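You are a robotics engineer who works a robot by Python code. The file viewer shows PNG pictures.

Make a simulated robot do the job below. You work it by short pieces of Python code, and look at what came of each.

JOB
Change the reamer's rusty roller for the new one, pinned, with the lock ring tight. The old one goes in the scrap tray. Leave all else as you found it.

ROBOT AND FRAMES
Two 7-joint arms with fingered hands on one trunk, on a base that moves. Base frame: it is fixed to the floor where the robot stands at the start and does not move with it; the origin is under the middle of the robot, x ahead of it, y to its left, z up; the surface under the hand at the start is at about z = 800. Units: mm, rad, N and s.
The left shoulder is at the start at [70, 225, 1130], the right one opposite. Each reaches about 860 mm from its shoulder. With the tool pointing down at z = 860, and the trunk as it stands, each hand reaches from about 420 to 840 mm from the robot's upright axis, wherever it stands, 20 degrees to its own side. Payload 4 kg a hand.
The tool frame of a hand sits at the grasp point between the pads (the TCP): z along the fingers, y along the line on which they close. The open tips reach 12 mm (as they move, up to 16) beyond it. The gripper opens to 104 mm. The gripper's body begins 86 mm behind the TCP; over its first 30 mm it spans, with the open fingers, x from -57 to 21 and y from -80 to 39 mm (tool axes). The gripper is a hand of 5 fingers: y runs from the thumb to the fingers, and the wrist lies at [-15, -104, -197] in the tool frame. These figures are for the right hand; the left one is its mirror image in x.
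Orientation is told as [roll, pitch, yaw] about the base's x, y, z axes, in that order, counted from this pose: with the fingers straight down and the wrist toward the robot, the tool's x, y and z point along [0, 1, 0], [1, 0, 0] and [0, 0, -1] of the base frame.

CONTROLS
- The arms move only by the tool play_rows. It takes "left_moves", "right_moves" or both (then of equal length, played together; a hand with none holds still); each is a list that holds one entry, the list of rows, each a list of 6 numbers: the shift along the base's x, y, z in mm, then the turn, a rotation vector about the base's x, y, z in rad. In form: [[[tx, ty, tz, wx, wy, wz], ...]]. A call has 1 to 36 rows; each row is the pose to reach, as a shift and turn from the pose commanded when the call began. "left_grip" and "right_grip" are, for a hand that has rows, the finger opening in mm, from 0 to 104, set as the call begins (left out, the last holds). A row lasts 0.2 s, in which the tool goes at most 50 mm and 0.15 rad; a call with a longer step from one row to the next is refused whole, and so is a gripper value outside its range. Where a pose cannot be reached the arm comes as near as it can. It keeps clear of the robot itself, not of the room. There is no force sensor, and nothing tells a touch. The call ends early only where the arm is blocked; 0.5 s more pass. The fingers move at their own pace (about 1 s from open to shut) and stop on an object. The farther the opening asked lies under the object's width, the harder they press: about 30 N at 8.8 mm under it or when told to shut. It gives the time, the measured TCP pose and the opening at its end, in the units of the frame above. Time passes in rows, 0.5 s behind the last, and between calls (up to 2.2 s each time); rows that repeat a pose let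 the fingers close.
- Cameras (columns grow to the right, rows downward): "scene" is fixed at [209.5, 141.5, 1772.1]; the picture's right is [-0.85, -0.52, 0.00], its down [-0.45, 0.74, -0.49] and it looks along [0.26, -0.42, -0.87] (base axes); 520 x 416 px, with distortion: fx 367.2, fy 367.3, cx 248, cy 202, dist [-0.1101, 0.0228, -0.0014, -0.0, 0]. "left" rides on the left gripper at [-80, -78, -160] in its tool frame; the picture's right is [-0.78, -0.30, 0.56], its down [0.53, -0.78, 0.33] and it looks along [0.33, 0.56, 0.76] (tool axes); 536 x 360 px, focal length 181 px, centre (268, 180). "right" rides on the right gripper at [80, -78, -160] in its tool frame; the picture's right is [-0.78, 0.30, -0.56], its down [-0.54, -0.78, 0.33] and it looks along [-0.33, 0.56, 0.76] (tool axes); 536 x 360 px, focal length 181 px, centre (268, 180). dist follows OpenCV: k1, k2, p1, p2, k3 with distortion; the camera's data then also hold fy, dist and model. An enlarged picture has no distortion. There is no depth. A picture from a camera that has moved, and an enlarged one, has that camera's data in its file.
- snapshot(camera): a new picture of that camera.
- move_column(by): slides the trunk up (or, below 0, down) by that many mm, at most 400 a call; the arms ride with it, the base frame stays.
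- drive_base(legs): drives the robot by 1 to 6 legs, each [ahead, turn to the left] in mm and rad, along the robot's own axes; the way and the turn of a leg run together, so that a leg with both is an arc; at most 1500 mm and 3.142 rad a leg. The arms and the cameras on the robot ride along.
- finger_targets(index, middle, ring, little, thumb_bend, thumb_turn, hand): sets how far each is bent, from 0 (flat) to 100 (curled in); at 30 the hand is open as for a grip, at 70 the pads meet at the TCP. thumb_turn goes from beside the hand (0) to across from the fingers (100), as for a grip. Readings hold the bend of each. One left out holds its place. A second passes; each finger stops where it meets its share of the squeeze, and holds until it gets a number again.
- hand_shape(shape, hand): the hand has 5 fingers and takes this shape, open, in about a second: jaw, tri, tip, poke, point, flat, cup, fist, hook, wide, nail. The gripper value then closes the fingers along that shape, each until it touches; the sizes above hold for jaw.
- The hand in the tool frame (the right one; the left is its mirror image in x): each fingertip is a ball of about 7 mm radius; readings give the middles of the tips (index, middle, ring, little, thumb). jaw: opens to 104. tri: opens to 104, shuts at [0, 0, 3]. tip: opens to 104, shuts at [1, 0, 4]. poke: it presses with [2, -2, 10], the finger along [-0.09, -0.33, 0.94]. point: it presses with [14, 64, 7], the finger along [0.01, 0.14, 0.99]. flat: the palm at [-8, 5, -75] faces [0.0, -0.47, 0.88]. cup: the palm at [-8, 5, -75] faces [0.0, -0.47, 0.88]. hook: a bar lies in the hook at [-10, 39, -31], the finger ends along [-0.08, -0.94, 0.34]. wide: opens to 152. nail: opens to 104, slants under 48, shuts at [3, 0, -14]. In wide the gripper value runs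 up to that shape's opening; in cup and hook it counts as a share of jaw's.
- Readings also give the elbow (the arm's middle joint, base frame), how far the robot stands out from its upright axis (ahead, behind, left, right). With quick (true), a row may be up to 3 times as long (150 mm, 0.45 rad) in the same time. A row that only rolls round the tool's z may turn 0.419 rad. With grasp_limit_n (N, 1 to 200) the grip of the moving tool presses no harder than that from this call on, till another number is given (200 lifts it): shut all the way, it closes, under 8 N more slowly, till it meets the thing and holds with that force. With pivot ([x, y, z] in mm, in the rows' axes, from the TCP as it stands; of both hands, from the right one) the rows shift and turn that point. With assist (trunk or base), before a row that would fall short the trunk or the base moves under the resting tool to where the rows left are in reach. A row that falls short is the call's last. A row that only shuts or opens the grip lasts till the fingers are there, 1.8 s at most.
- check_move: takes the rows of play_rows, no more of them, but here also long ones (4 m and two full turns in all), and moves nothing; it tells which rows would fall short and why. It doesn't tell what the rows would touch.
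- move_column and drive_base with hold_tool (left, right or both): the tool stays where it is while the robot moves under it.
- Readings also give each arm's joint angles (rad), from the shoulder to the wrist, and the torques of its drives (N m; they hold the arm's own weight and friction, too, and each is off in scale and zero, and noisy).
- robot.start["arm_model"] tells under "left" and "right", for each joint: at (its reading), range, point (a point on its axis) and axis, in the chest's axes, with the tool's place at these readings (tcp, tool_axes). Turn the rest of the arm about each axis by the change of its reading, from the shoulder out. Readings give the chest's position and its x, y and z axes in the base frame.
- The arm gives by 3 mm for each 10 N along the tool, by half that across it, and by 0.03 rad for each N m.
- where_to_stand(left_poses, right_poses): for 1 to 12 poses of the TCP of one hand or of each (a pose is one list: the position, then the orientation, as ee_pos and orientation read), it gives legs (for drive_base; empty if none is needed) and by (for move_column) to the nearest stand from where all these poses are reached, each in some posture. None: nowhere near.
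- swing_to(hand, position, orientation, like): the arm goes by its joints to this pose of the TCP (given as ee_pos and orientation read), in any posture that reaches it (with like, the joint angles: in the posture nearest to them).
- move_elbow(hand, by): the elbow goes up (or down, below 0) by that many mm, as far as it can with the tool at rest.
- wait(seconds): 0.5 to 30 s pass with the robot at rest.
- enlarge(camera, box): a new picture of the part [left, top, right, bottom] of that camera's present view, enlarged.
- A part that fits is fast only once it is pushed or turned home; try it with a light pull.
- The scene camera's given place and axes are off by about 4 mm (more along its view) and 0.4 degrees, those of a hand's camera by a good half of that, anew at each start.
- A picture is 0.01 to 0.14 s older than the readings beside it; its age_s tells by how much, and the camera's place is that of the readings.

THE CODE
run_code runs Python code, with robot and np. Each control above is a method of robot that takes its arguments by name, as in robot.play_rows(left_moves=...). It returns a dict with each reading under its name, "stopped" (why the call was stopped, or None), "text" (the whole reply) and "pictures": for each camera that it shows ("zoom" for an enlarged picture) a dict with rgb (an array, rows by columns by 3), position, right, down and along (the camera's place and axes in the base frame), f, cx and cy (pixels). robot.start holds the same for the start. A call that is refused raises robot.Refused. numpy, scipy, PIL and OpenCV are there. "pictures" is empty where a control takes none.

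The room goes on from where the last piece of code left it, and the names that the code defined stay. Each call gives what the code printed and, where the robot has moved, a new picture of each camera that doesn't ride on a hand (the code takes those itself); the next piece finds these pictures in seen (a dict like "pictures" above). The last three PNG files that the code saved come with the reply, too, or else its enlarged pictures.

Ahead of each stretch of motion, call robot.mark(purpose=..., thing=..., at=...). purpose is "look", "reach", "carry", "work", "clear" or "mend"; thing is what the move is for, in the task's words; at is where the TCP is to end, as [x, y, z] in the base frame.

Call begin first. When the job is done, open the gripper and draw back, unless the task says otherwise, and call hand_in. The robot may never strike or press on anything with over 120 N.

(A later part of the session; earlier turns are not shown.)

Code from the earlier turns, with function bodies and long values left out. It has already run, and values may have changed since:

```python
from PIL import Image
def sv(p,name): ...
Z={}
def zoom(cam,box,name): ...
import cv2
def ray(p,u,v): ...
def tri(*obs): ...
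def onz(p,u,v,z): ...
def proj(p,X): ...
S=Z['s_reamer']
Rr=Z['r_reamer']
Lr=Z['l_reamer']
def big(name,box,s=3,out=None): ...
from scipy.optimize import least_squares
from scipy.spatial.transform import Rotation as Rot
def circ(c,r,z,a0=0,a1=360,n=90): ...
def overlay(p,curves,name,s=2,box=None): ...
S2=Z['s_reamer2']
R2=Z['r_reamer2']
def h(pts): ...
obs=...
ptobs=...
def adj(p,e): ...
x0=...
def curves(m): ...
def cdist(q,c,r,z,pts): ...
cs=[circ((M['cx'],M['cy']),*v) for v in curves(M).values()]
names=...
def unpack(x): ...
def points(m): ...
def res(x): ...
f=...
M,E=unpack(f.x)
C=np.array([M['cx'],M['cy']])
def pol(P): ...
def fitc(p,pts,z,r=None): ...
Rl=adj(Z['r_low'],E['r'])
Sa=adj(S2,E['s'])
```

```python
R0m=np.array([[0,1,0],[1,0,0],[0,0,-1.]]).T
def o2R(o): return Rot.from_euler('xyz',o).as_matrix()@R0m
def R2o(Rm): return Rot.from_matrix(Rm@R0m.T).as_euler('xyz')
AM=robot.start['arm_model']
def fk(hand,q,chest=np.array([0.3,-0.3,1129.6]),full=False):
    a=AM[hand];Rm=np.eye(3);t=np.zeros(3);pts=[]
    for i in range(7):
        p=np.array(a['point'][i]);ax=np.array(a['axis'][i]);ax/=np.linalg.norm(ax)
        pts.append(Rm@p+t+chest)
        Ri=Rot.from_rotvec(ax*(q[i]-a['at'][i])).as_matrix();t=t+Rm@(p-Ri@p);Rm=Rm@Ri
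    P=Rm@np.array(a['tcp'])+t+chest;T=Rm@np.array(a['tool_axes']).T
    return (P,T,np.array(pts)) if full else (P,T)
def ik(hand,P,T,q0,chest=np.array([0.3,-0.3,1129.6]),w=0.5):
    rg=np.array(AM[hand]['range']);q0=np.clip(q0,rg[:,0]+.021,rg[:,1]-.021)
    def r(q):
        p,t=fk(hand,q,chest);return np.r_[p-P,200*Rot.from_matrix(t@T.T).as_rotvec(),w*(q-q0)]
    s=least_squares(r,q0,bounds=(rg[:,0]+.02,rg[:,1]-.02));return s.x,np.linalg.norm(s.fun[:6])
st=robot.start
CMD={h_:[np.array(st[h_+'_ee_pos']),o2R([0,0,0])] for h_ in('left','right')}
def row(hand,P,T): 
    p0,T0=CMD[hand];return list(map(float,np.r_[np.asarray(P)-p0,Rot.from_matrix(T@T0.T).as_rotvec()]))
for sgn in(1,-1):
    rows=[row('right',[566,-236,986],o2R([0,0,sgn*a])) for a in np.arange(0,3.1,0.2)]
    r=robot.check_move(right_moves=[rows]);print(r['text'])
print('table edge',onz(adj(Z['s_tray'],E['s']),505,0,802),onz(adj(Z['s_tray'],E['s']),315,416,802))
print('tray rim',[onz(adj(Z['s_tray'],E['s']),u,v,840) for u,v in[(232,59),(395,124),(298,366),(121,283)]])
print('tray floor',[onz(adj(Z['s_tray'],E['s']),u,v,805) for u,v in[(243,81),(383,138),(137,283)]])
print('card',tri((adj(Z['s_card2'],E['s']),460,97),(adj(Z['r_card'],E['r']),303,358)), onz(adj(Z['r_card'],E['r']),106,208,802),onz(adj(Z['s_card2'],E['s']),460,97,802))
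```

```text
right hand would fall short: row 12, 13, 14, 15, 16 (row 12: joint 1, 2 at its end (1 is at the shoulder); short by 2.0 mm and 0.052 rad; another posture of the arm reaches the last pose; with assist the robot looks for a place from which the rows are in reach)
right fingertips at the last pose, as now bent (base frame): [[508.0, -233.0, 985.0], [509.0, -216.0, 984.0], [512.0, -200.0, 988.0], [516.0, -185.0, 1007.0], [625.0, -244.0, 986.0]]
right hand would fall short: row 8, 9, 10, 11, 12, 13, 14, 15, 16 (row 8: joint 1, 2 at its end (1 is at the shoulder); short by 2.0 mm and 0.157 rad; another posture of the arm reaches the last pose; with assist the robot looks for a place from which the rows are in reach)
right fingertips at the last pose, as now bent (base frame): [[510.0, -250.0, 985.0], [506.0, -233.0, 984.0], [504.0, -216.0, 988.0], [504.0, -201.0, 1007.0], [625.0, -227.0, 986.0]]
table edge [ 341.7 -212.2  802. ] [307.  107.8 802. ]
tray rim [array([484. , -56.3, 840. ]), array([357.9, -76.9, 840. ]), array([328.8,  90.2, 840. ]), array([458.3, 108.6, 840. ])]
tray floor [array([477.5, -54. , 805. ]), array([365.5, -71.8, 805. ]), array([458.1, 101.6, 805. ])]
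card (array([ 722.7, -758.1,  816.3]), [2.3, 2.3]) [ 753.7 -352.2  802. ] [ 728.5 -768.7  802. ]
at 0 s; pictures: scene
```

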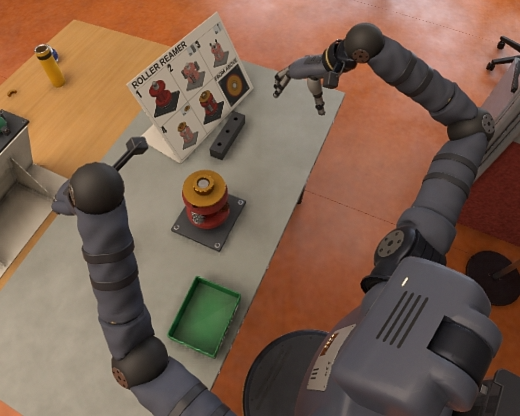

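```python
def side(a,t):
    a=np.radians(a);t=np.radians(t);z=np.array([np.cos(a)*np.cos(t),np.sin(a)*np.cos(t),-np.sin(t)]);y=np.array([np.sin(a),-np.cos(a),0]);return np.c_[np.cross(y,z),y,z]
def chk(hand,poses,dz=0):
    rows=[row(hand,np.array(P,float)-[0,0,dz],T) for P,T in poses]
    r=robot.check_move(**{hand+'_moves':[rows]});return r['text'].split('\n')[0][:230]
for dz in(100,200,300):
    for sgn in(1,-1):
        print(dz,sgn,chk('right',[([566,-236,986],o2R([0,0,sgn*a])) for a in np.arange(0,4.5,0.2)],dz))
for dz in(0,100,200):
  for t in(15,30):
    T=side(31.5,t)
    print(dz,t,chk('right',[([450,-330,1000],T),([460,-300,896],T),([529,-259,896],T),([460,-300,896],T),([420,-200,960],T),([420,10,880],side(45,t)),([650,-60,860],side(40,t)),([719,-10,845],side(40,t))],dz))
for dz in(0,100,200):
  for yaw in(0,-0.5,-1.0,-1.5):
    T=o2R([0,0,yaw]);print('L',dz,yaw,chk('left',[([528,-259,1080],T),([528,-259,960],T)],dz))
```

```text
100 1 right hand would fall short: row 10, 11, 12, 13, 14, 15, 16, 17, 18, 19, 20, 21, 22, 23 (row 10: joint 1, 5 at its end (1 is at the shoulder); short by 2.0 mm and 0.105 rad; another posture of the arm reaches the last pose; with a
100 -1 right hand would fall short: row 6, 7, 8, 9, 10, 11, 12, 13, 14, 15, 16, 17, 18, 19, 20, 21, 22, 23 (row 6: joint 1, 2 at its end (1 is at the shoulder); short by 2.0 mm and 0.105 rad; another posture of the arm reaches the last p
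200 1 right hand would fall short: row 7, 8, 9, 10, 11, 12, 13, 14, 15, 16, 17, 18, 19, 20, 21, 22, 23 (row 7: joint 1, 2 at its end (1 is at the shoulder); short by 2.0 mm and 0.209 rad; another posture of the arm reaches the last pose
200 -1 right hand would fall short: row 2, 3, 4, 5, 6, 7, 8, 9, 10, 11, 12, 13, 14, 15, 16, 17, 18, 19, 20, 21, 22, 23 (row 2: joint 1, 2 at its end (1 is at the shoulder); short by 2.0 mm and 0.157 rad; another posture of the arm reache
300 1 right hand would fall short: row 1, 2, 3, 4, 5, 6, 7, 8, 9, 10, 11, 12, 13, 14, 15, 16, 17, 18, 19, 20, 21, 22, 23 (row 1: joint 1, 2 at its end (1 is at the shoulder); short by 83.0 mm and 0.0 rad; another posture of the arm reac
300 -1 right hand would fall short: row 1, 2, 3, 4, 5, 6, 7, 8, 9, 10, 11, 12, 13, 14, 15, 16, 17, 18, 19, 20, 21, 22, 23 (row 1: joint 1, 2 at its end (1 is at the shoulder); short by 83.0 mm and 0.0 rad; another posture of the arm reac
0 15 right hand would fall short: row 1, 2, 5, 6 (row 1: joint 4 at its end (1 is at the shoulder); short by 35.0 mm and 0.279 rad; another posture of the arm reaches the last pose; with assist the robot looks for a place from which th
0 30 right hand would fall short: row 1, 2, 5, 6 (row 1: joint 4 at its end (1 is at the shoulder); short by 37.0 mm and 0.262 rad; another posture of the arm reaches the last pose; with assist the robot looks for a place from which th
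100 15 every row is in reach
100 30 right hand would fall short: row 5 (row 5: joint 4 at its end (1 is at the shoulder); short by 7.0 mm and 0.0 rad; another posture of the arm reaches the last pose; with assist the robot looks for a place from which the rows are i
200 15 right hand would fall short: row 8 (row 8: the arm is stretched; short by 4.0 mm and 0.0 rad; the last pose is in reach with the trunk moved by -100.0 mm; with assist the robot looks for a place from which the rows are in reach)
200 30 every row is in reach
L 0 0 left hand would fall short: row 1, 2 (row 1: the arm would meet the robot's body; short by 60.0 mm and 0.0 rad; no clear posture reaches the last pose from here; it does with the tool turned by [-0.192, -0.192, 0.0] rad about the 
L 0 -0.5 every row is in reach
L 0 -1.0 every row is in reach
L 0 -1.5 every row is in reach
L 100 0 left hand would fall short: row 1, 2 (row 1: the arm would meet the robot's body; short by 40.0 mm and 0.0 rad; no clear posture reaches the last pose from here; it does with the tool turned by [-0.192, -0.192, 0.0] rad about the 
L 100 -0.5 every row is in reach
L 100 -1.0 every row is in reach
L 100 -1.5 every row is in reach
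L 200 0 left hand would fall short: row 1, 2 (row 1: the arm would meet the robot's body; short by 39.0 mm and 0.0 rad; no clear posture reaches the last pose from here; it does with the tool turned by [-0.262, 0.0, 0.0] rad about the bas
L 200 -0.5 every row is in reach
L 200 -1.0 every row is in reach
L 200 -1.5 left hand would fall short: row 2 (row 2: the arm would meet the robot's body; short by 14.0 mm and 0.0 rad; the last pose is in reach with the trunk moved by -50.0 mm; with assist the robot looks for a place from which the rows a
at 0 s; pictures: scene
```

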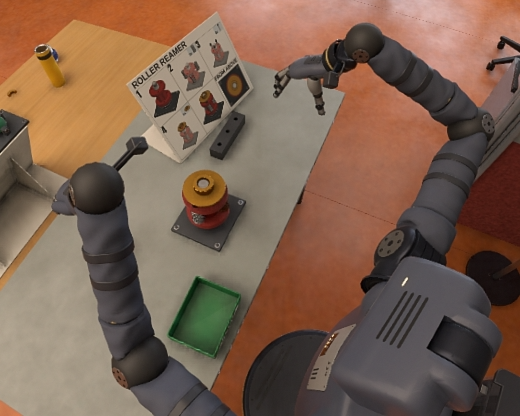

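```python
from scipy.interpolate import PchipInterpolator
LAST={}
def mkpath(hand,wps,v=40,w=0.13,n=None,ease=True):
    P0,T0=CMD[hand];Ps=[P0]+[np.array(p,float) for p,_ in wps];Ts=[T0]
    for _,T in wps:Ts.append(Ts[-1] if T is None else T)
    dR=[Rot.from_matrix(Ts[i+1]@Ts[i].T).as_rotvec() for i in range(len(wps))]
    L=np.array([max(np.linalg.norm(Ps[i+1]-Ps[i])/v,np.linalg.norm(dR[i])/w,1e-3) for i in range(len(wps))]);s=np.r_[0,np.cumsum(L)]
    fp=PchipInterpolator(s,np.array(Ps))
    def at(u):
        i=min(np.searchsorted(s,u,side='right')-1,len(L)-1);return fp(u),Rot.from_rotvec(dR[i]*(u-s[i])/L[i]).as_matrix()@Ts[i]
    N=n or int(np.ceil(s[-1]))+(1 if ease and s[-1]>2 else 0)
    while True:
        wt=np.ones(N)
        if ease and N>3: wt[0]=wt[-1]=0.5
        out=[at(min(u,s[-1])) for u in np.cumsum(wt)/wt.sum()*s[-1]]
        pr=[(P0,T0)]+out
        if all(np.linalg.norm(pr[i+1][0]-pr[i][0])<49 and Rot.from_matrix(pr[i+1][1]@pr[i][1].T).magnitude()<0.148 for i in range(N)):return out
        N+=1
def show(r,hands):
    global LAST;LAST=r
    print('t',r['time_s'],'stopped:',r['stopped'])
    for h_ in hands:
        P=np.array(r[h_+'_ee_pos']);T=o2R(r[h_+'_orientation'])
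        print(h_,P,r[h_+'_orientation'],'err',(P-CMD[h_][0]).round(1),Rot.from_matrix(T@CMD[h_][1].T).as_rotvec().round(3),'gap',r[h_+'_finger_gap'],'\n  q',r[h_+'_joint angles'],'tau',r[h_+'_joint torques'],'elbow',r[h_+'_elbow'],'\n  tips',r[h_+'_fingertips'])
def play(poses,grip={},**kw):
    N=max(len(p) for p in poses.values());a=dict(kw)
    for h_,p in poses.items():
        p=list(p)+[p[-1]]*(N-len(p));a[h_+'_moves']=[[row(h_,*x) for x in p]]
        if h_ in grip:a[h_+'_grip']=grip[h_]
    r=robot.play_rows(**a)
    for h_,p in poses.items():
        if r['stopped'] is None:CMD[h_]=[np.array(p[-1][0],float),p[-1][1]]
        else:CMD[h_]=[np.array(r[h_+'_ee_pos']),o2R(r[h_+'_orientation'])];print(r['text'][:600])
    show(r,poses.keys());return r
def go(hand,wps,grip=None,v=40,w=0.13,ease=True,**kw):
    return play({hand:mkpath(hand,wps,v,w,ease=ease)},{} if grip is None else {hand:grip},**kw)
def test(hand,poses):
    return robot.check_move(**{hand+'_moves':[[row(hand,*x) for x in poses]]})['text'].split('\n')[0]
def Y(a):return o2R([0,0,a])
robot.mark(purpose='reach',thing='lock ring',at=[566,-236,986])
r=robot.hand_shape(shape='tri',hand='right');show(r,['right'])
pp=mkpath('right',[([540,-280,1085],Y(-0.75)),([566,-236,1030],Y(-1.1))]);print(len(pp),test('right',pp))
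```

```text
t 0.9 stopped: None
right [ 431.2 -466.8 1140.1] [0.0, -0.001, 0.001] err [-0.1  0.   0. ] [ 0.    -0.001  0.001] gap 102.3 
  q [0.457, 1.756, 0.08, 1.843, 1.717, -1.415, 0.286] tau [5.43, 11.73, 6.72, -1.91, -0.3, 0.65, -0.08] elbow [61.1, -549.9, 1193.4] 
  tips [[9.2, 58.0, 2.5], [-9.1, 58.9, 3.9], [-25.4, -5.5, -51.6], [-36.7, -8.1, -55.7], [-0.2, -59.3, 1.8]]
10 every row is in reach
at 1 s; pictures: scene
```

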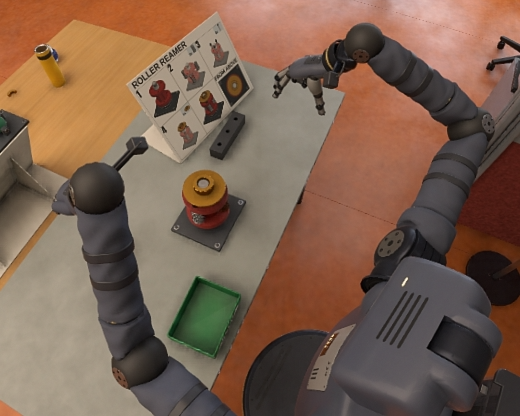

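```python
play({'right':pp},{'right':76})
def snap(cam,name):
    r=robot.snapshot(camera=cam);p=r['pictures'][cam];Z[name]=p;sv(p,name+'.png');return p
p=snap('right','a1')
def zoomat(cam,X,half,name,p=None):
    p=p or robot.snapshot(camera=cam)['pictures'][cam]
    if cam=='scene':
        Xc=np.array(X,float)-p['position'];x=Xc@p['right']/(Xc@p['along']);y=Xc@p['down']/(Xc@p['along']);r2=x*x+y*y;k=1-0.1101*r2+0.0228*r2*r2;u,v=248+367.2*x*k,202+367.3*y*k;W,H=520,416
    else: u,v=proj(p,X);W,H=536,360
    hv=half*H/W;u=np.clip(u,half,W-half);v=np.clip(v,hv,H-hv)
    return zoom(cam,[int(round(u-half)),int(round(v-hv)),int(round(u+half)),int(round(v+hv))],name)
zoomat('right',[566,-236,975],70,'a1z')
```

```text
t 3.5 stopped: None
right [ 567.  -234.7 1031.9] [-0.003, -0.001, -1.099] err [1.  1.3 1.9] [-0.002  0.002  0.001] gap 75.9 
  q [-1.011, 2.562, 1.105, 1.696, 1.454, -1.716, 2.073] tau [15.65, 0.74, 5.59, -2.44, -0.72, -0.36, -0.12] elbow [318.9, -389.2, 1274.0] 
  tips [[9.1, 45.7, 4.4], [-7.6, 44.8, 3.5], [-25.4, -6.8, -54.9], [-36.0, -7.3, -62.3], [-0.5, -46.0, 3.0]]
a1z 3.83 times; it has an f, cx and cy of its own (360, 536, 3)
at 4 s; pictures: scene, a1.png, a1z.png
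```

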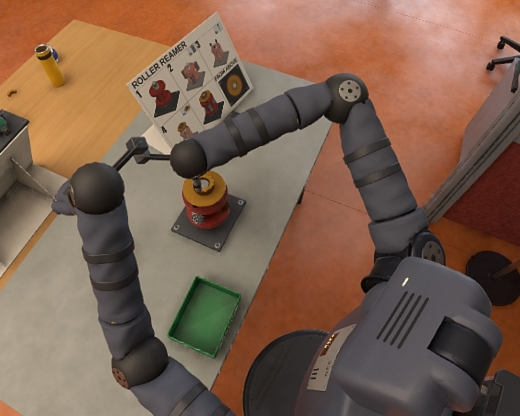

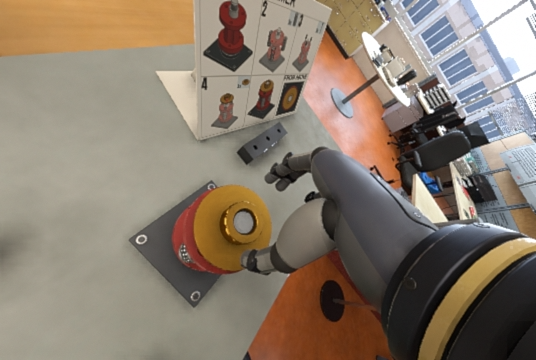

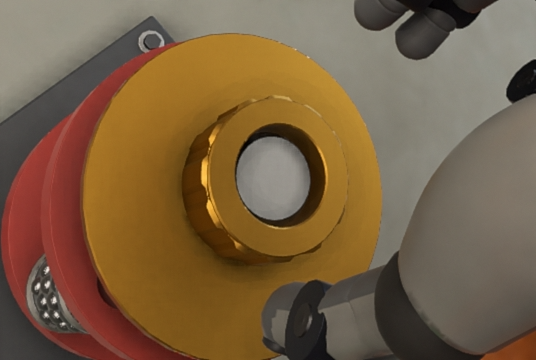

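```python
def adjc(p,e):
    B=np.c_[p['right'],p['down'],p['along']];q=dict(p);q['position']=np.asarray(p['position'])+B@e[:3]
    B2=B@Rot.from_rotvec(e[3:]).as_matrix();q['right'],q['down'],q['along']=B2.T;return q
def toc(p,e):
    B=np.c_[p['right'],p['down'],p['along']];return np.r_[B.T@e[:3],B.T@e[3:]]
EC={'s':toc(S2,E['s']),'r':toc(R2,E['r']),'l':toc(Lr,E['l'])}
cs=[circ(C,*v) for v in curves(M).values()]
overlay(adjc(Z['a1z'],EC['r']),cs,'o1')
zoom('right',[120,170,250,315],'a1p')
zoom('right',[225,110,305,175],'a1h')
```

```text
a1p 2.48 times; it has an f, cx and cy of its own (360, 536, 3)
a1h 5.54 times; it has an f, cx and cy of its own (360, 536, 3)
at 4 s; pictures: o1.png, a1p.png, a1h.png
```

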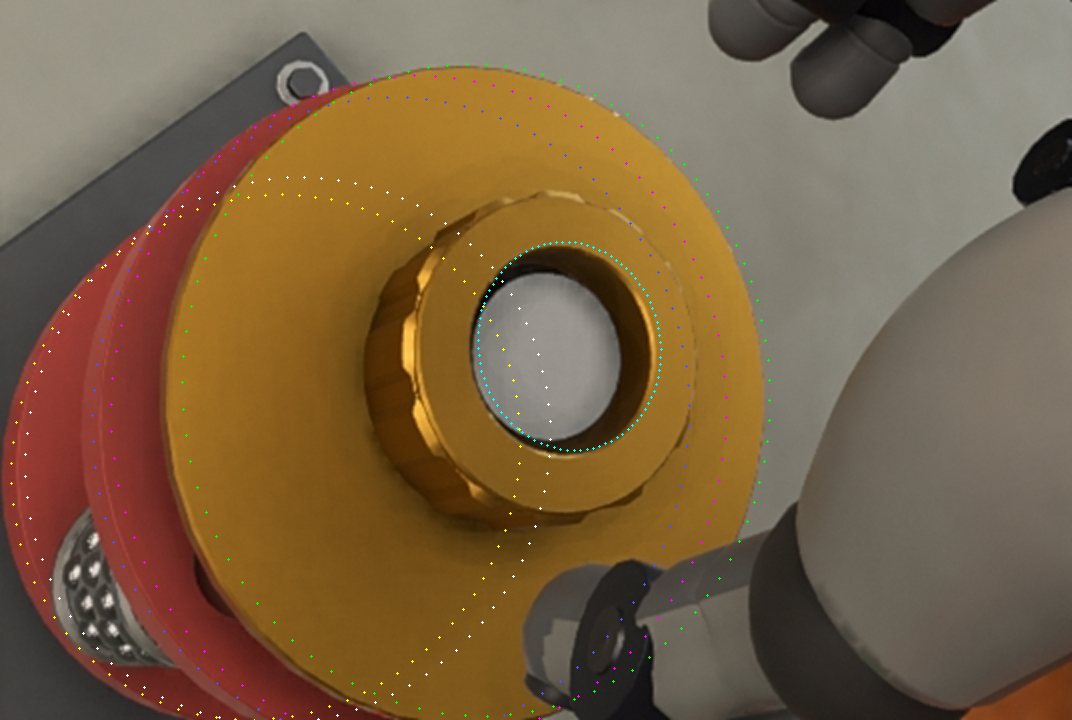

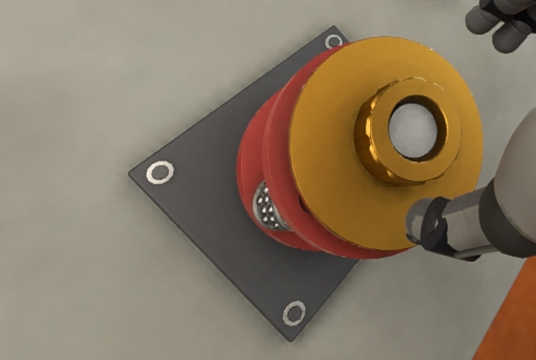

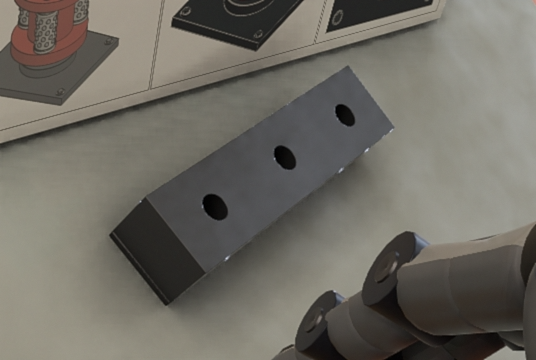

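```python
A1=Z['a1z']
obs+=[('r',A1,'disc',h([(167,400),(182,280),(260,155),(460,67),(560,83),(660,148),(730,250),(765,400),(750,505),(190,530),(260,640)])),
('r',A1,'bore',h([(472,350),(560,243),(655,350),(565,456)])),('r',A1,'ut',h([(100,400),(118,285),(115,530),(190,650)])),('r',A1,'lt',h([(18,470),(45,355)]))]
ptobs+=[('r',Z['a1p'],'b2',(160,172)),('r',Z['a1p'],'b0',(294,313)),('r',Z['a1p'],'b3',(333,42)),('r',Z['a1h'],'h0',(215,207)),('r',Z['a1h'],'h1',(285,157)),('r',Z['a1h'],'h2',(345,115))]
def points(m):
    c,s=np.cos(m['bang']),np.sin(m['bang']);P={}
    for k,(a,b) in {'b0':(-1,1),'b1':(-1,-1),'b2':(1,1),'b3':(1,-1)}.items():
        a*=m['bh'];b*=m['bw'];P[k]=np.array([m['bx']+(a*c-b*s),m['by']+(a*s+b*c),m['bz']])
    P['roll']=np.array([m['rx'],m['ry'],m['rz']])
    for i in range(3):P['h%d'%i]=np.array([m['hx']+(i-1)*m['hd']*np.sin(m['hang']),m['hy']-(i-1)*m['hd']*np.cos(m['hang']),m['hz']])
    return P
def res(x):
    m,e=unpack(x);Cv=curves(m);P=points(m);o=[]
    for cam,p,k,pts in obs:o+=cdist(adjc(p,e[cam]),(m['cx'],m['cy']),*Cv[k],pts)
    for cam,p,k,uv in ptobs:o+=list((proj(adjc(p,e[cam]),P[k])-uv)/1.0)
    o+=list(e['s'][:3]/3.5)+list(e['s'][3:]/0.005)
    for c in'rl':o+=list(e[c][:3]/1.8)+list(e[c][3:]/0.003)
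    o+=[(m['bx']-m['cx'])/.5,(m['by']-m['cy'])/.5]
    return np.array(o)
x=f.x.copy();x[24:42]=np.r_[EC['s'],EC['r'],EC['l']]
XS=np.r_[np.ones(13),.01,np.ones(8),.01,1,[1,1,1,.002,.002,.002]*3,1]
f=least_squares(res,x,loss='soft_l1',x_scale=XS);M,EC=unpack(f.x)
print({k:round(float(v),2) for k,v in M.items()});print({k:v.round(4).tolist() for k,v in EC.items()});print(f.fun.round(1))
C=np.array([M['cx'],M['cy']])
cs=[circ(C,*v) for v in curves(M).values()]
Pt=np.array(LAST['right_ee_pos']);Tt=o2R(LAST['right_orientation'])
overlay(adjc(A1,EC['r']),cs+[Pt+Tt@np.array(t) for t in LAST['right_fingertips']],'o1')
```

```text
{'cx': 567.54, 'cy': -235.64, 'rdisc': 55.48, 'zdisc': 967.35, 'rbore': 16.73, 'zbore': 990.28, 'rf': 60.58, 'zut': 944.02, 'zub': 929.66, 'zlt': 863.95, 'zlb': 846.28, 'bx': 567.83, 'by': -235.45, 'bang': 0.11, 'bh': 66.83, 'bz': 817.52, 'rx': 719.13, 'ry': -10.11, 'rz': 867.37, 'hx': 679.65, 'hy': -514.09, 'hz': 844.37, 'hang': 0.11, 'hd': 60.07, 'bw': 76.78}
{'s': [-1.7385, 0.455, -0.0244, 0.0069, 0.0074, 0.0032], 'r': [0.6338, -0.6062, -0.4708, 0.0021, 0.0002, -0.0027], 'l': [0.0949, -0.979, 2.1831, 0.0003, 0.0007, -0.0053]}
[ 1.1 -0.2 -0.1 -1.4 -0.1 -0.5 -1.5 -0.4 -0.4 -1.5  0.2 -0.5 -0.7 -0.1
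  0.4 -2.5 -1.7  0.2  2.9  2.2  0.6 -0.4 -1.1 -2.1 -0.1  1.3  0.8  0.7
  0.1  1.4  3.4  1.  -0.6  0.7  1.   3.9 -0.4 -3.5 -2.6  0.2  1.7 -0.2
 -0.4 -2.3 -3.2  0.1 -0.7 -0.2  1.8  0.1 -8.4 -2.8  0.9  0.7 -0.2 -0.4
  0.6  0.9  0.6 -2.7 -1.2  0.1 -0.2 -0.  -1.9 -1.3  0.1  0.7  0.5  0.2
  1.3 -0.6 -1.3 -1.2 -0.8 -0.7 -1.4  0.3  4.6  4.6  2.4 -2.8 -0.2  0.3
  0.5  1.5 -0.5 -0.7  0.5  0.  -0.8  0.3  0.5  2.6  3.2 -1.7  1.1  0.5
  0.2 -0.5  2.7  0.6 -2.1 -0.9 -2.3  0.5  0.7  2.1 -1.   0.6  0.1  0.2
  1.   1.  -0.5 -0.3  0.3  1.4 -0.7  0.1 -0.  -0.   0.1  0.2  0.   1.1
  0.  -0.2  0.5  0.6 -0.8  0.5 -0.2  0.2 -1.2 -0.4  0.1 -0.1  0.9  0.8
  0.4 -0.1 -0.  -0.1  0.5  0.1 -0.1 -0.5  0.1 -0.   1.4  1.5  0.6  0.4
 -0.3 -0.3  0.7  0.1 -0.9  0.1 -0.5  1.2  0.1  0.2 -1.8  0.6  0.4]
at 4 s; pictures: o1.png
```

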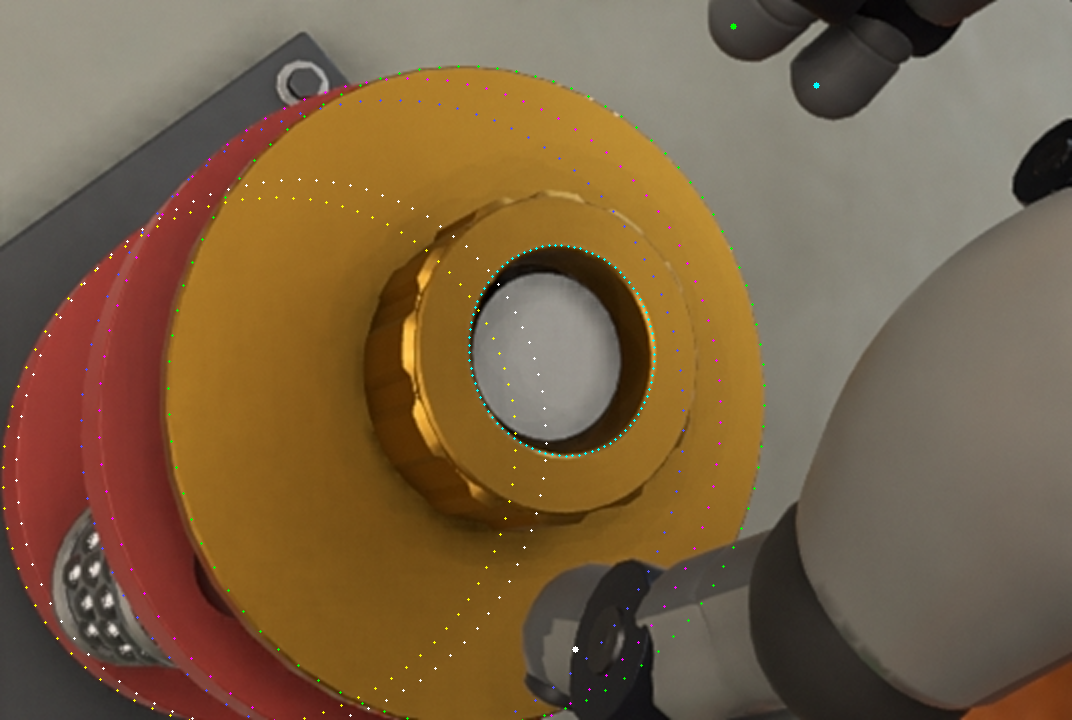

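```python
CMD['right'][0]=CMD['right'][0]+[0.6,0.7,1.6]
robot.mark(purpose='reach',thing='lock ring',at=[567.5,-235.6,983])
go('right',[([*C,983],Y(-1.1))],v=20)
def shut(hand,g=0,**kw): return play({hand:[tuple(CMD[hand])]},{hand:g},**kw)
shut('right',0)
zoomat('right',[*C,975],85,'g0'); zoom('scene',[175,165,240,235],'s0')
```

```text
t 4.8 stopped: None
right [ 566.1 -235.1  981.5] [-0.003, -0.001, -1.094] err [-1.4  0.5 -1.5] [-0.002  0.002  0.006] gap 75.9 
  q [-1.079, 2.567, 1.052, 1.73, 1.401, -1.642, 2.149] tau [15.41, 0.78, 5.81, -2.31, -0.82, -0.39, -0.06] elbow [327.4, -389.6, 1258.4] 
  tips [[9.1, 45.7, 4.4], [-7.6, 44.8, 3.5], [-25.4, -6.8, -54.9], [-36.0, -7.3, -62.3], [-0.5, -46.0, 3.0]]
t 6.9 stopped: None
right [ 566.4 -234.9  981.5] [-0.003, 0.001, -1.093] err [-1.1  0.7 -1.5] [-0.     0.003  0.007] gap 37.0 
  q [-1.079, 2.567, 1.052, 1.73, 1.401, -1.641, 2.147] tau [15.82, 0.17, 6.0, -2.7, -0.63, -0.63, -0.09] elbow [327.4, -389.6, 1258.4] 
  tips [[8.9, 27.3, 4.3], [-10.1, 27.7, 3.8], [-24.6, -6.8, -60.0], [-36.5, -6.5, -66.8], [0.4, -28.9, 3.2]]
g0 3.15 times; it has an f, cx and cy of its own (360, 536, 3)
s0 5.93 times; it has an f, cx and cy of its own (417, 520, 3)
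at 7 s; pictures: scene, g0.png, s0.png
```

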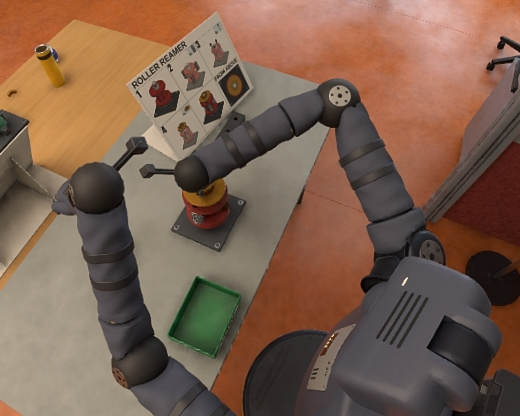

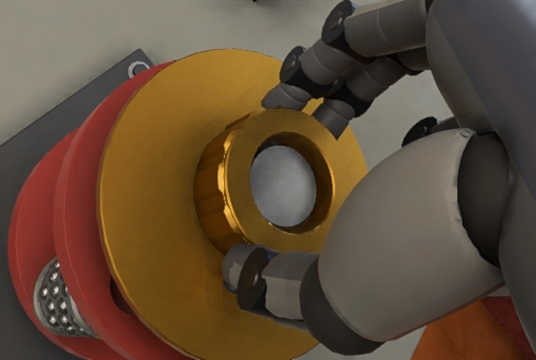

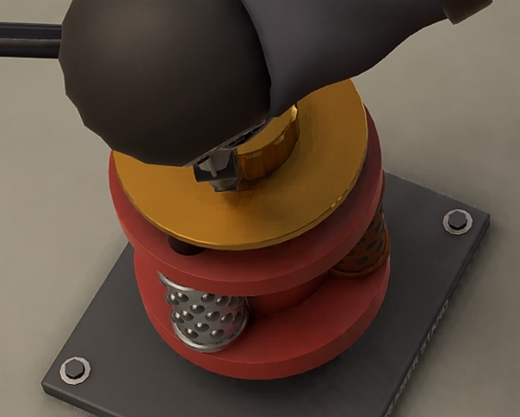

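```python
robot.mark(purpose='work',thing='lock ring',at=[567.5,-235.6,983])
go('right',[([*C,983.3],Y(-0.6))],w=0.1)
zoomat('right',[*C,975],85,'g1'); zoom('scene',[175,165,240,235],'s1')
```

```text
t 8.8 stopped: None
right [ 569.1 -232.5  982.9] [0.001, -0.004, -0.597] err [ 1.6  3.1 -0.4] [-0.001 -0.004  0.003] gap 34.7 
  q [-1.002, 2.423, 0.997, 1.894, 1.258, -1.361, 1.768] tau [16.12, 0.4, 5.9, -3.1, -1.28, -1.15, -0.28] elbow [296.7, -429.1, 1259.9] 
  tips [[9.1, 25.5, 4.1], [-7.4, 28.8, 4.0], [-25.5, -4.0, -65.9], [-36.6, -4.6, -70.8], [-4.0, -31.0, 2.7]]
g1 3.13 times; it has an f, cx and cy of its own (360, 536, 3)
s1 5.93 times; it has an f, cx and cy of its own (417, 520, 3)
at 9 s; pictures: scene, g1.png, s1.png
```

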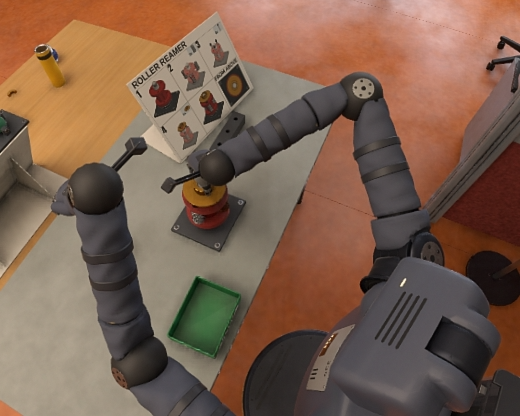

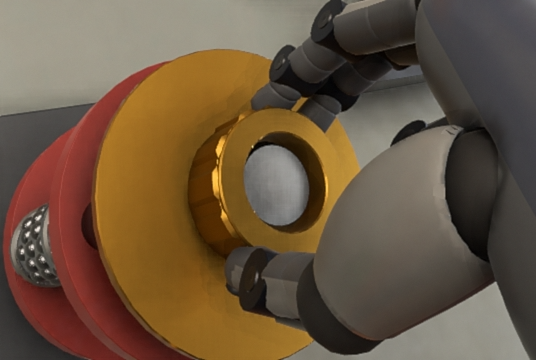

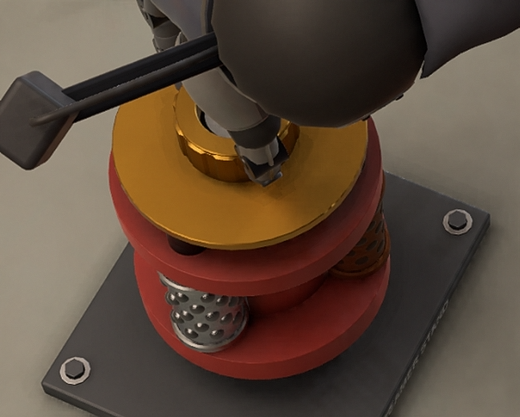

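```python
def unwrap(p,cam,r=26,z0=964,z1=996,a0=0,a1=360,c=None,sc=3):
    c=C if c is None else c
    q=adjc(p,EC[cam]);a=np.radians(np.arange(a0,a1,1/sc));zz=np.arange(z1,z0,-0.2)
    A,ZZ=np.meshgrid(a,zz);X=np.stack([c[0]+r*np.cos(A),c[1]+r*np.sin(A),ZZ],-1);uv=proj(q,X).astype('float32')
    im=cv2.remap(np.asarray(p['rgb']).astype('uint8'),uv[...,0],uv[...,1],cv2.INTER_CUBIC)
    for d in range(a0,a1,30):cv2.line(im,(int((d-a0)*sc),0),(int((d-a0)*sc),8),(0,255,0),1);cv2.putText(im,str(d),(int((d-a0)*sc)+2,18),0,.4,(0,255,0))
    return im
zoomat('right',[*C,980],45,'g1k'); zoomat('left',[*C,980],45,'l1k')
Image.fromarray(np.vstack([unwrap(Z['s_reamer2'],'s',a1=300),unwrap(Z['s1'],'s',a1=300),unwrap(Z['a1z'],'r',a1=300),unwrap(Z['g0'],'r',a1=300),unwrap(Z['g1k'],'r',a1=300),unwrap(Z['l_low'],'l',a1=300),unwrap(Z['l1k'],'l',a1=300)])).save('uw.png')
```

```text
g1k 5.90 times; it has an f, cx and cy of its own (360, 536, 3)
l1k 5.96 times; it has an f, cx and cy of its own (360, 536, 3)
at 9 s; pictures: g1k.png, l1k.png, uw.png
```

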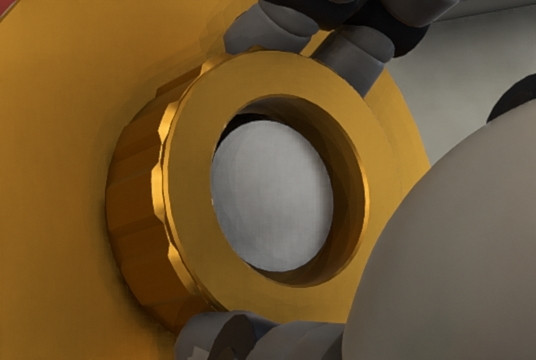

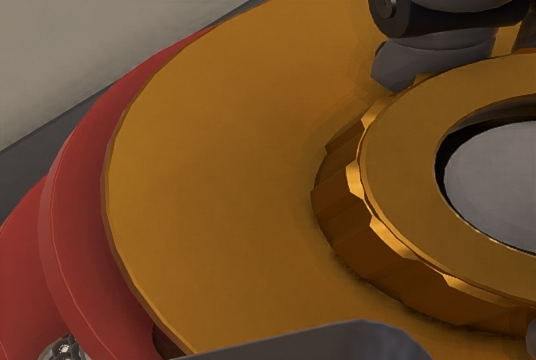

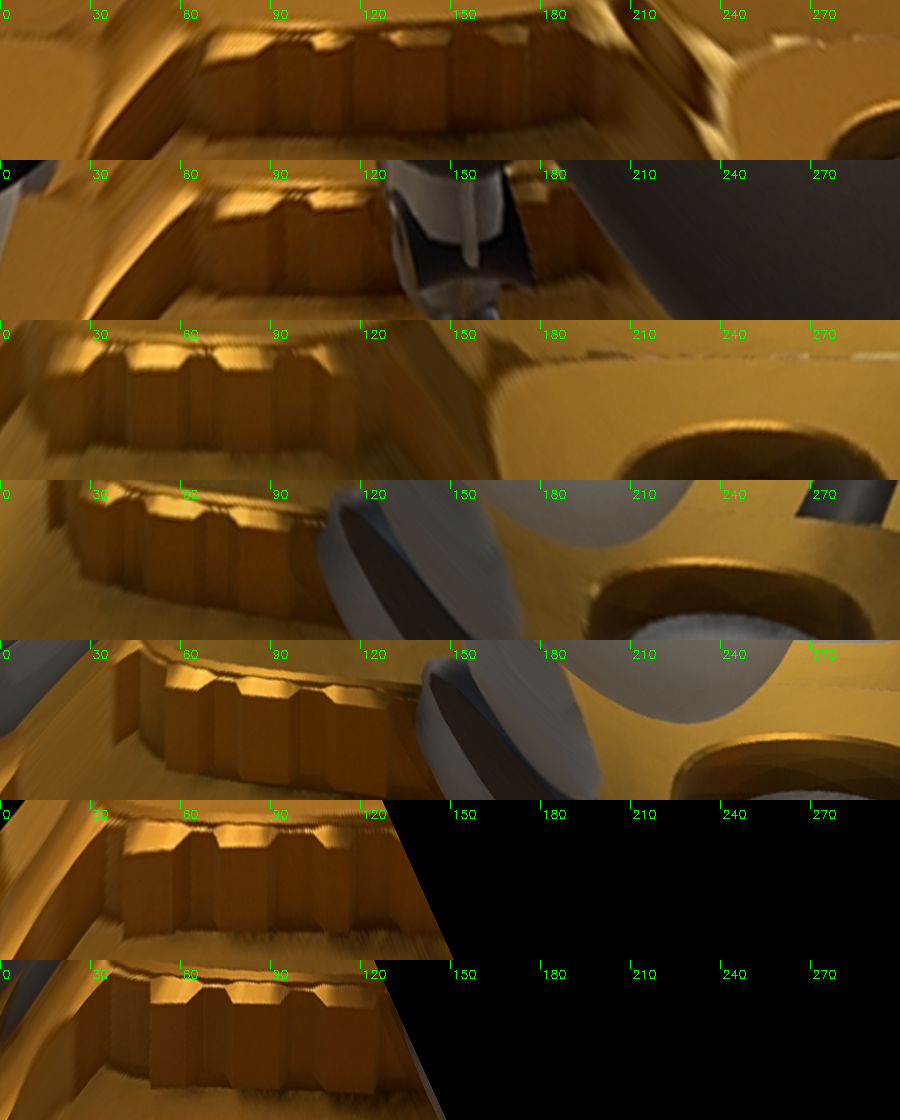

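```python
cs=[circ(C,*v) for v in curves(M).values()]
overlay(adjc(Z['g0'],EC['r']),cs,'o1');overlay(adjc(Z['g1'],EC['r']),cs,'o2');overlay(adjc(Z['l1k'],EC['l']),cs,'o3')
for k in('a1z','g0','g1'):print({a:b for a,b in Z[k].items() if a!='rgb'})
print(LAST['chest position'],LAST['chest axes'],LAST['left_ee_pos'],LAST['robot x, y, heading'])
```

```text
{'position': array([ 604.3, -129.7, 1191. ]), 'right': array([-0.5561, -0.6148,  0.5593]), 'down': array([-0.8299,  0.4474, -0.3332]), 'along': array([-0.0454, -0.6494, -0.7591]), 'f': 692.0, 'cx': 367.5, 'cy': 15.4, 'age_s': 0.036}
{'position': array([ 603.1, -129.1, 1141.7]), 'right': array([-0.5526, -0.618 ,  0.5592]), 'down': array([-0.8322,  0.4455, -0.3301]), 'along': array([-0.0451, -0.6478, -0.7605]), 'f': 569.9, 'cx': 290.1, 'cy': 72.8, 'age_s': 0.045}
{'position': array([ 548.9, -122.8, 1140.7]), 'right': array([-0.1948, -0.8078,  0.5563]), 'down': array([-0.9417, -0.0046, -0.3364]), 'along': array([ 0.2744, -0.5895, -0.7598]), 'f': 565.8, 'cx': 280.5, 'cy': 68.9, 'age_s': 0.044}
[0.8, 0.7, 1128.4] [[1.0, 0.0008, -0.0009], [-0.0008, 1.0, -0.0005], [0.0009, 0.0006, 1.0]] [627.6, 8.6, 1151.0] [-2.4, -2.4, 0.0]
at 9 s; pictures: o1.png, o2.png, o3.png
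```

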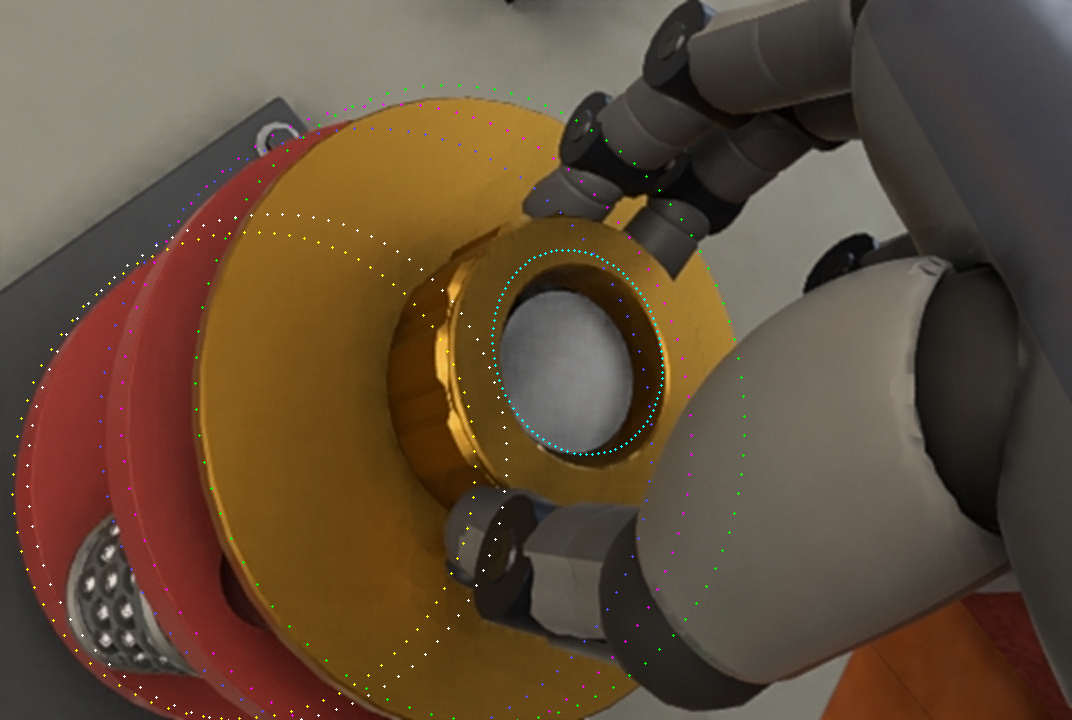

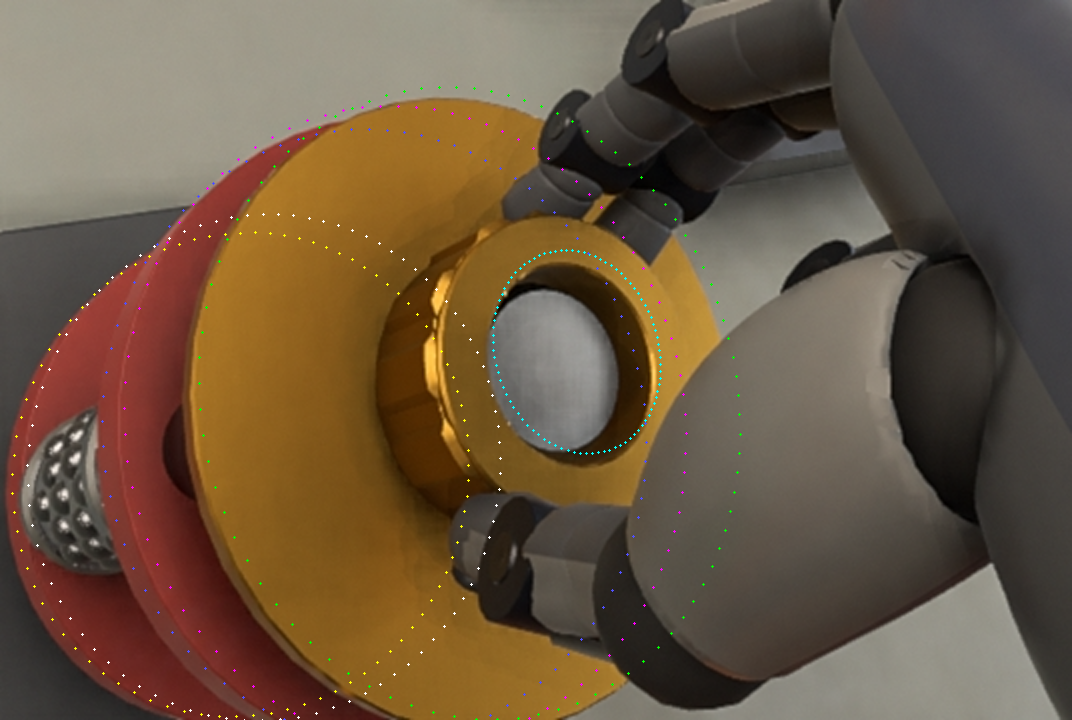

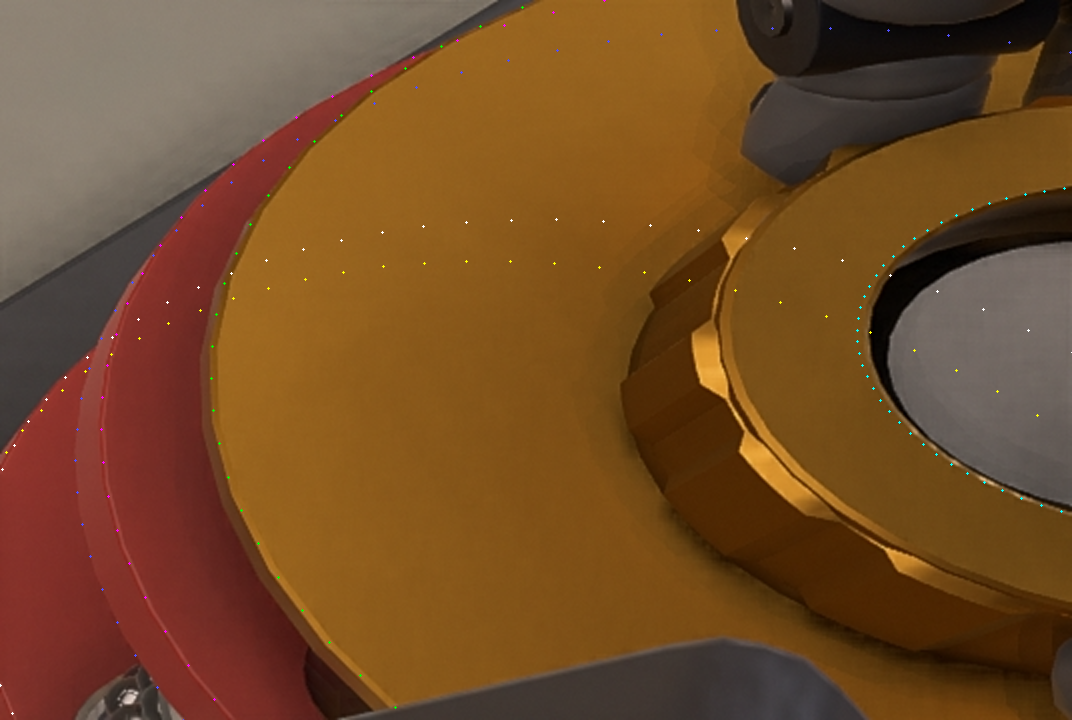

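```python
pp=mkpath('right',[([*C,984.8],Y(1.9))],w=0.14);print(test('right',pp))
play({'right':pp})
zoomat('right',[*C,975],85,'g2'); zoom('scene',[175,165,240,235],'s2'); zoom('left',[446,157,536,217],'l2k')
overlay(adjc(Z['g2'],EC['r']),cs,'o1');overlay(adjc(Z['s2'],EC['s']),cs,'o2');overlay(adjc(Z['l2k'],EC['l']),cs,'o3')
```

```text
every row is in reach
t 13.0 stopped: None
right [ 564.  -236.1  983.9] [-0.005, -0.001, 1.902] err [-3.5 -0.5 -0.9] [ 0.003 -0.004  0.002] gap 34.7 
  q [-1.18, 2.454, 0.997, 1.173, 2.63, -1.419, -1.648] tau [18.76, 1.51, 6.77, -4.5, 0.36, 0.53, -0.27] elbow [320.2, -422.2, 1223.4] 
  tips [[9.3, 26.4, 4.4], [-9.1, 27.2, 4.2], [-25.5, -4.0, -65.9], [-36.6, -4.6, -70.8], [1.2, -29.1, 3.2]]
g2 3.15 times; it has an f, cx and cy of its own (360, 536, 3)
s2 5.93 times; it has an f, cx and cy of its own (417, 520, 3)
l2k 5.96 times; it has an f, cx and cy of its own (360, 536, 3)
at 13 s; pictures: scene, o1.png, o2.png, o3.png
```

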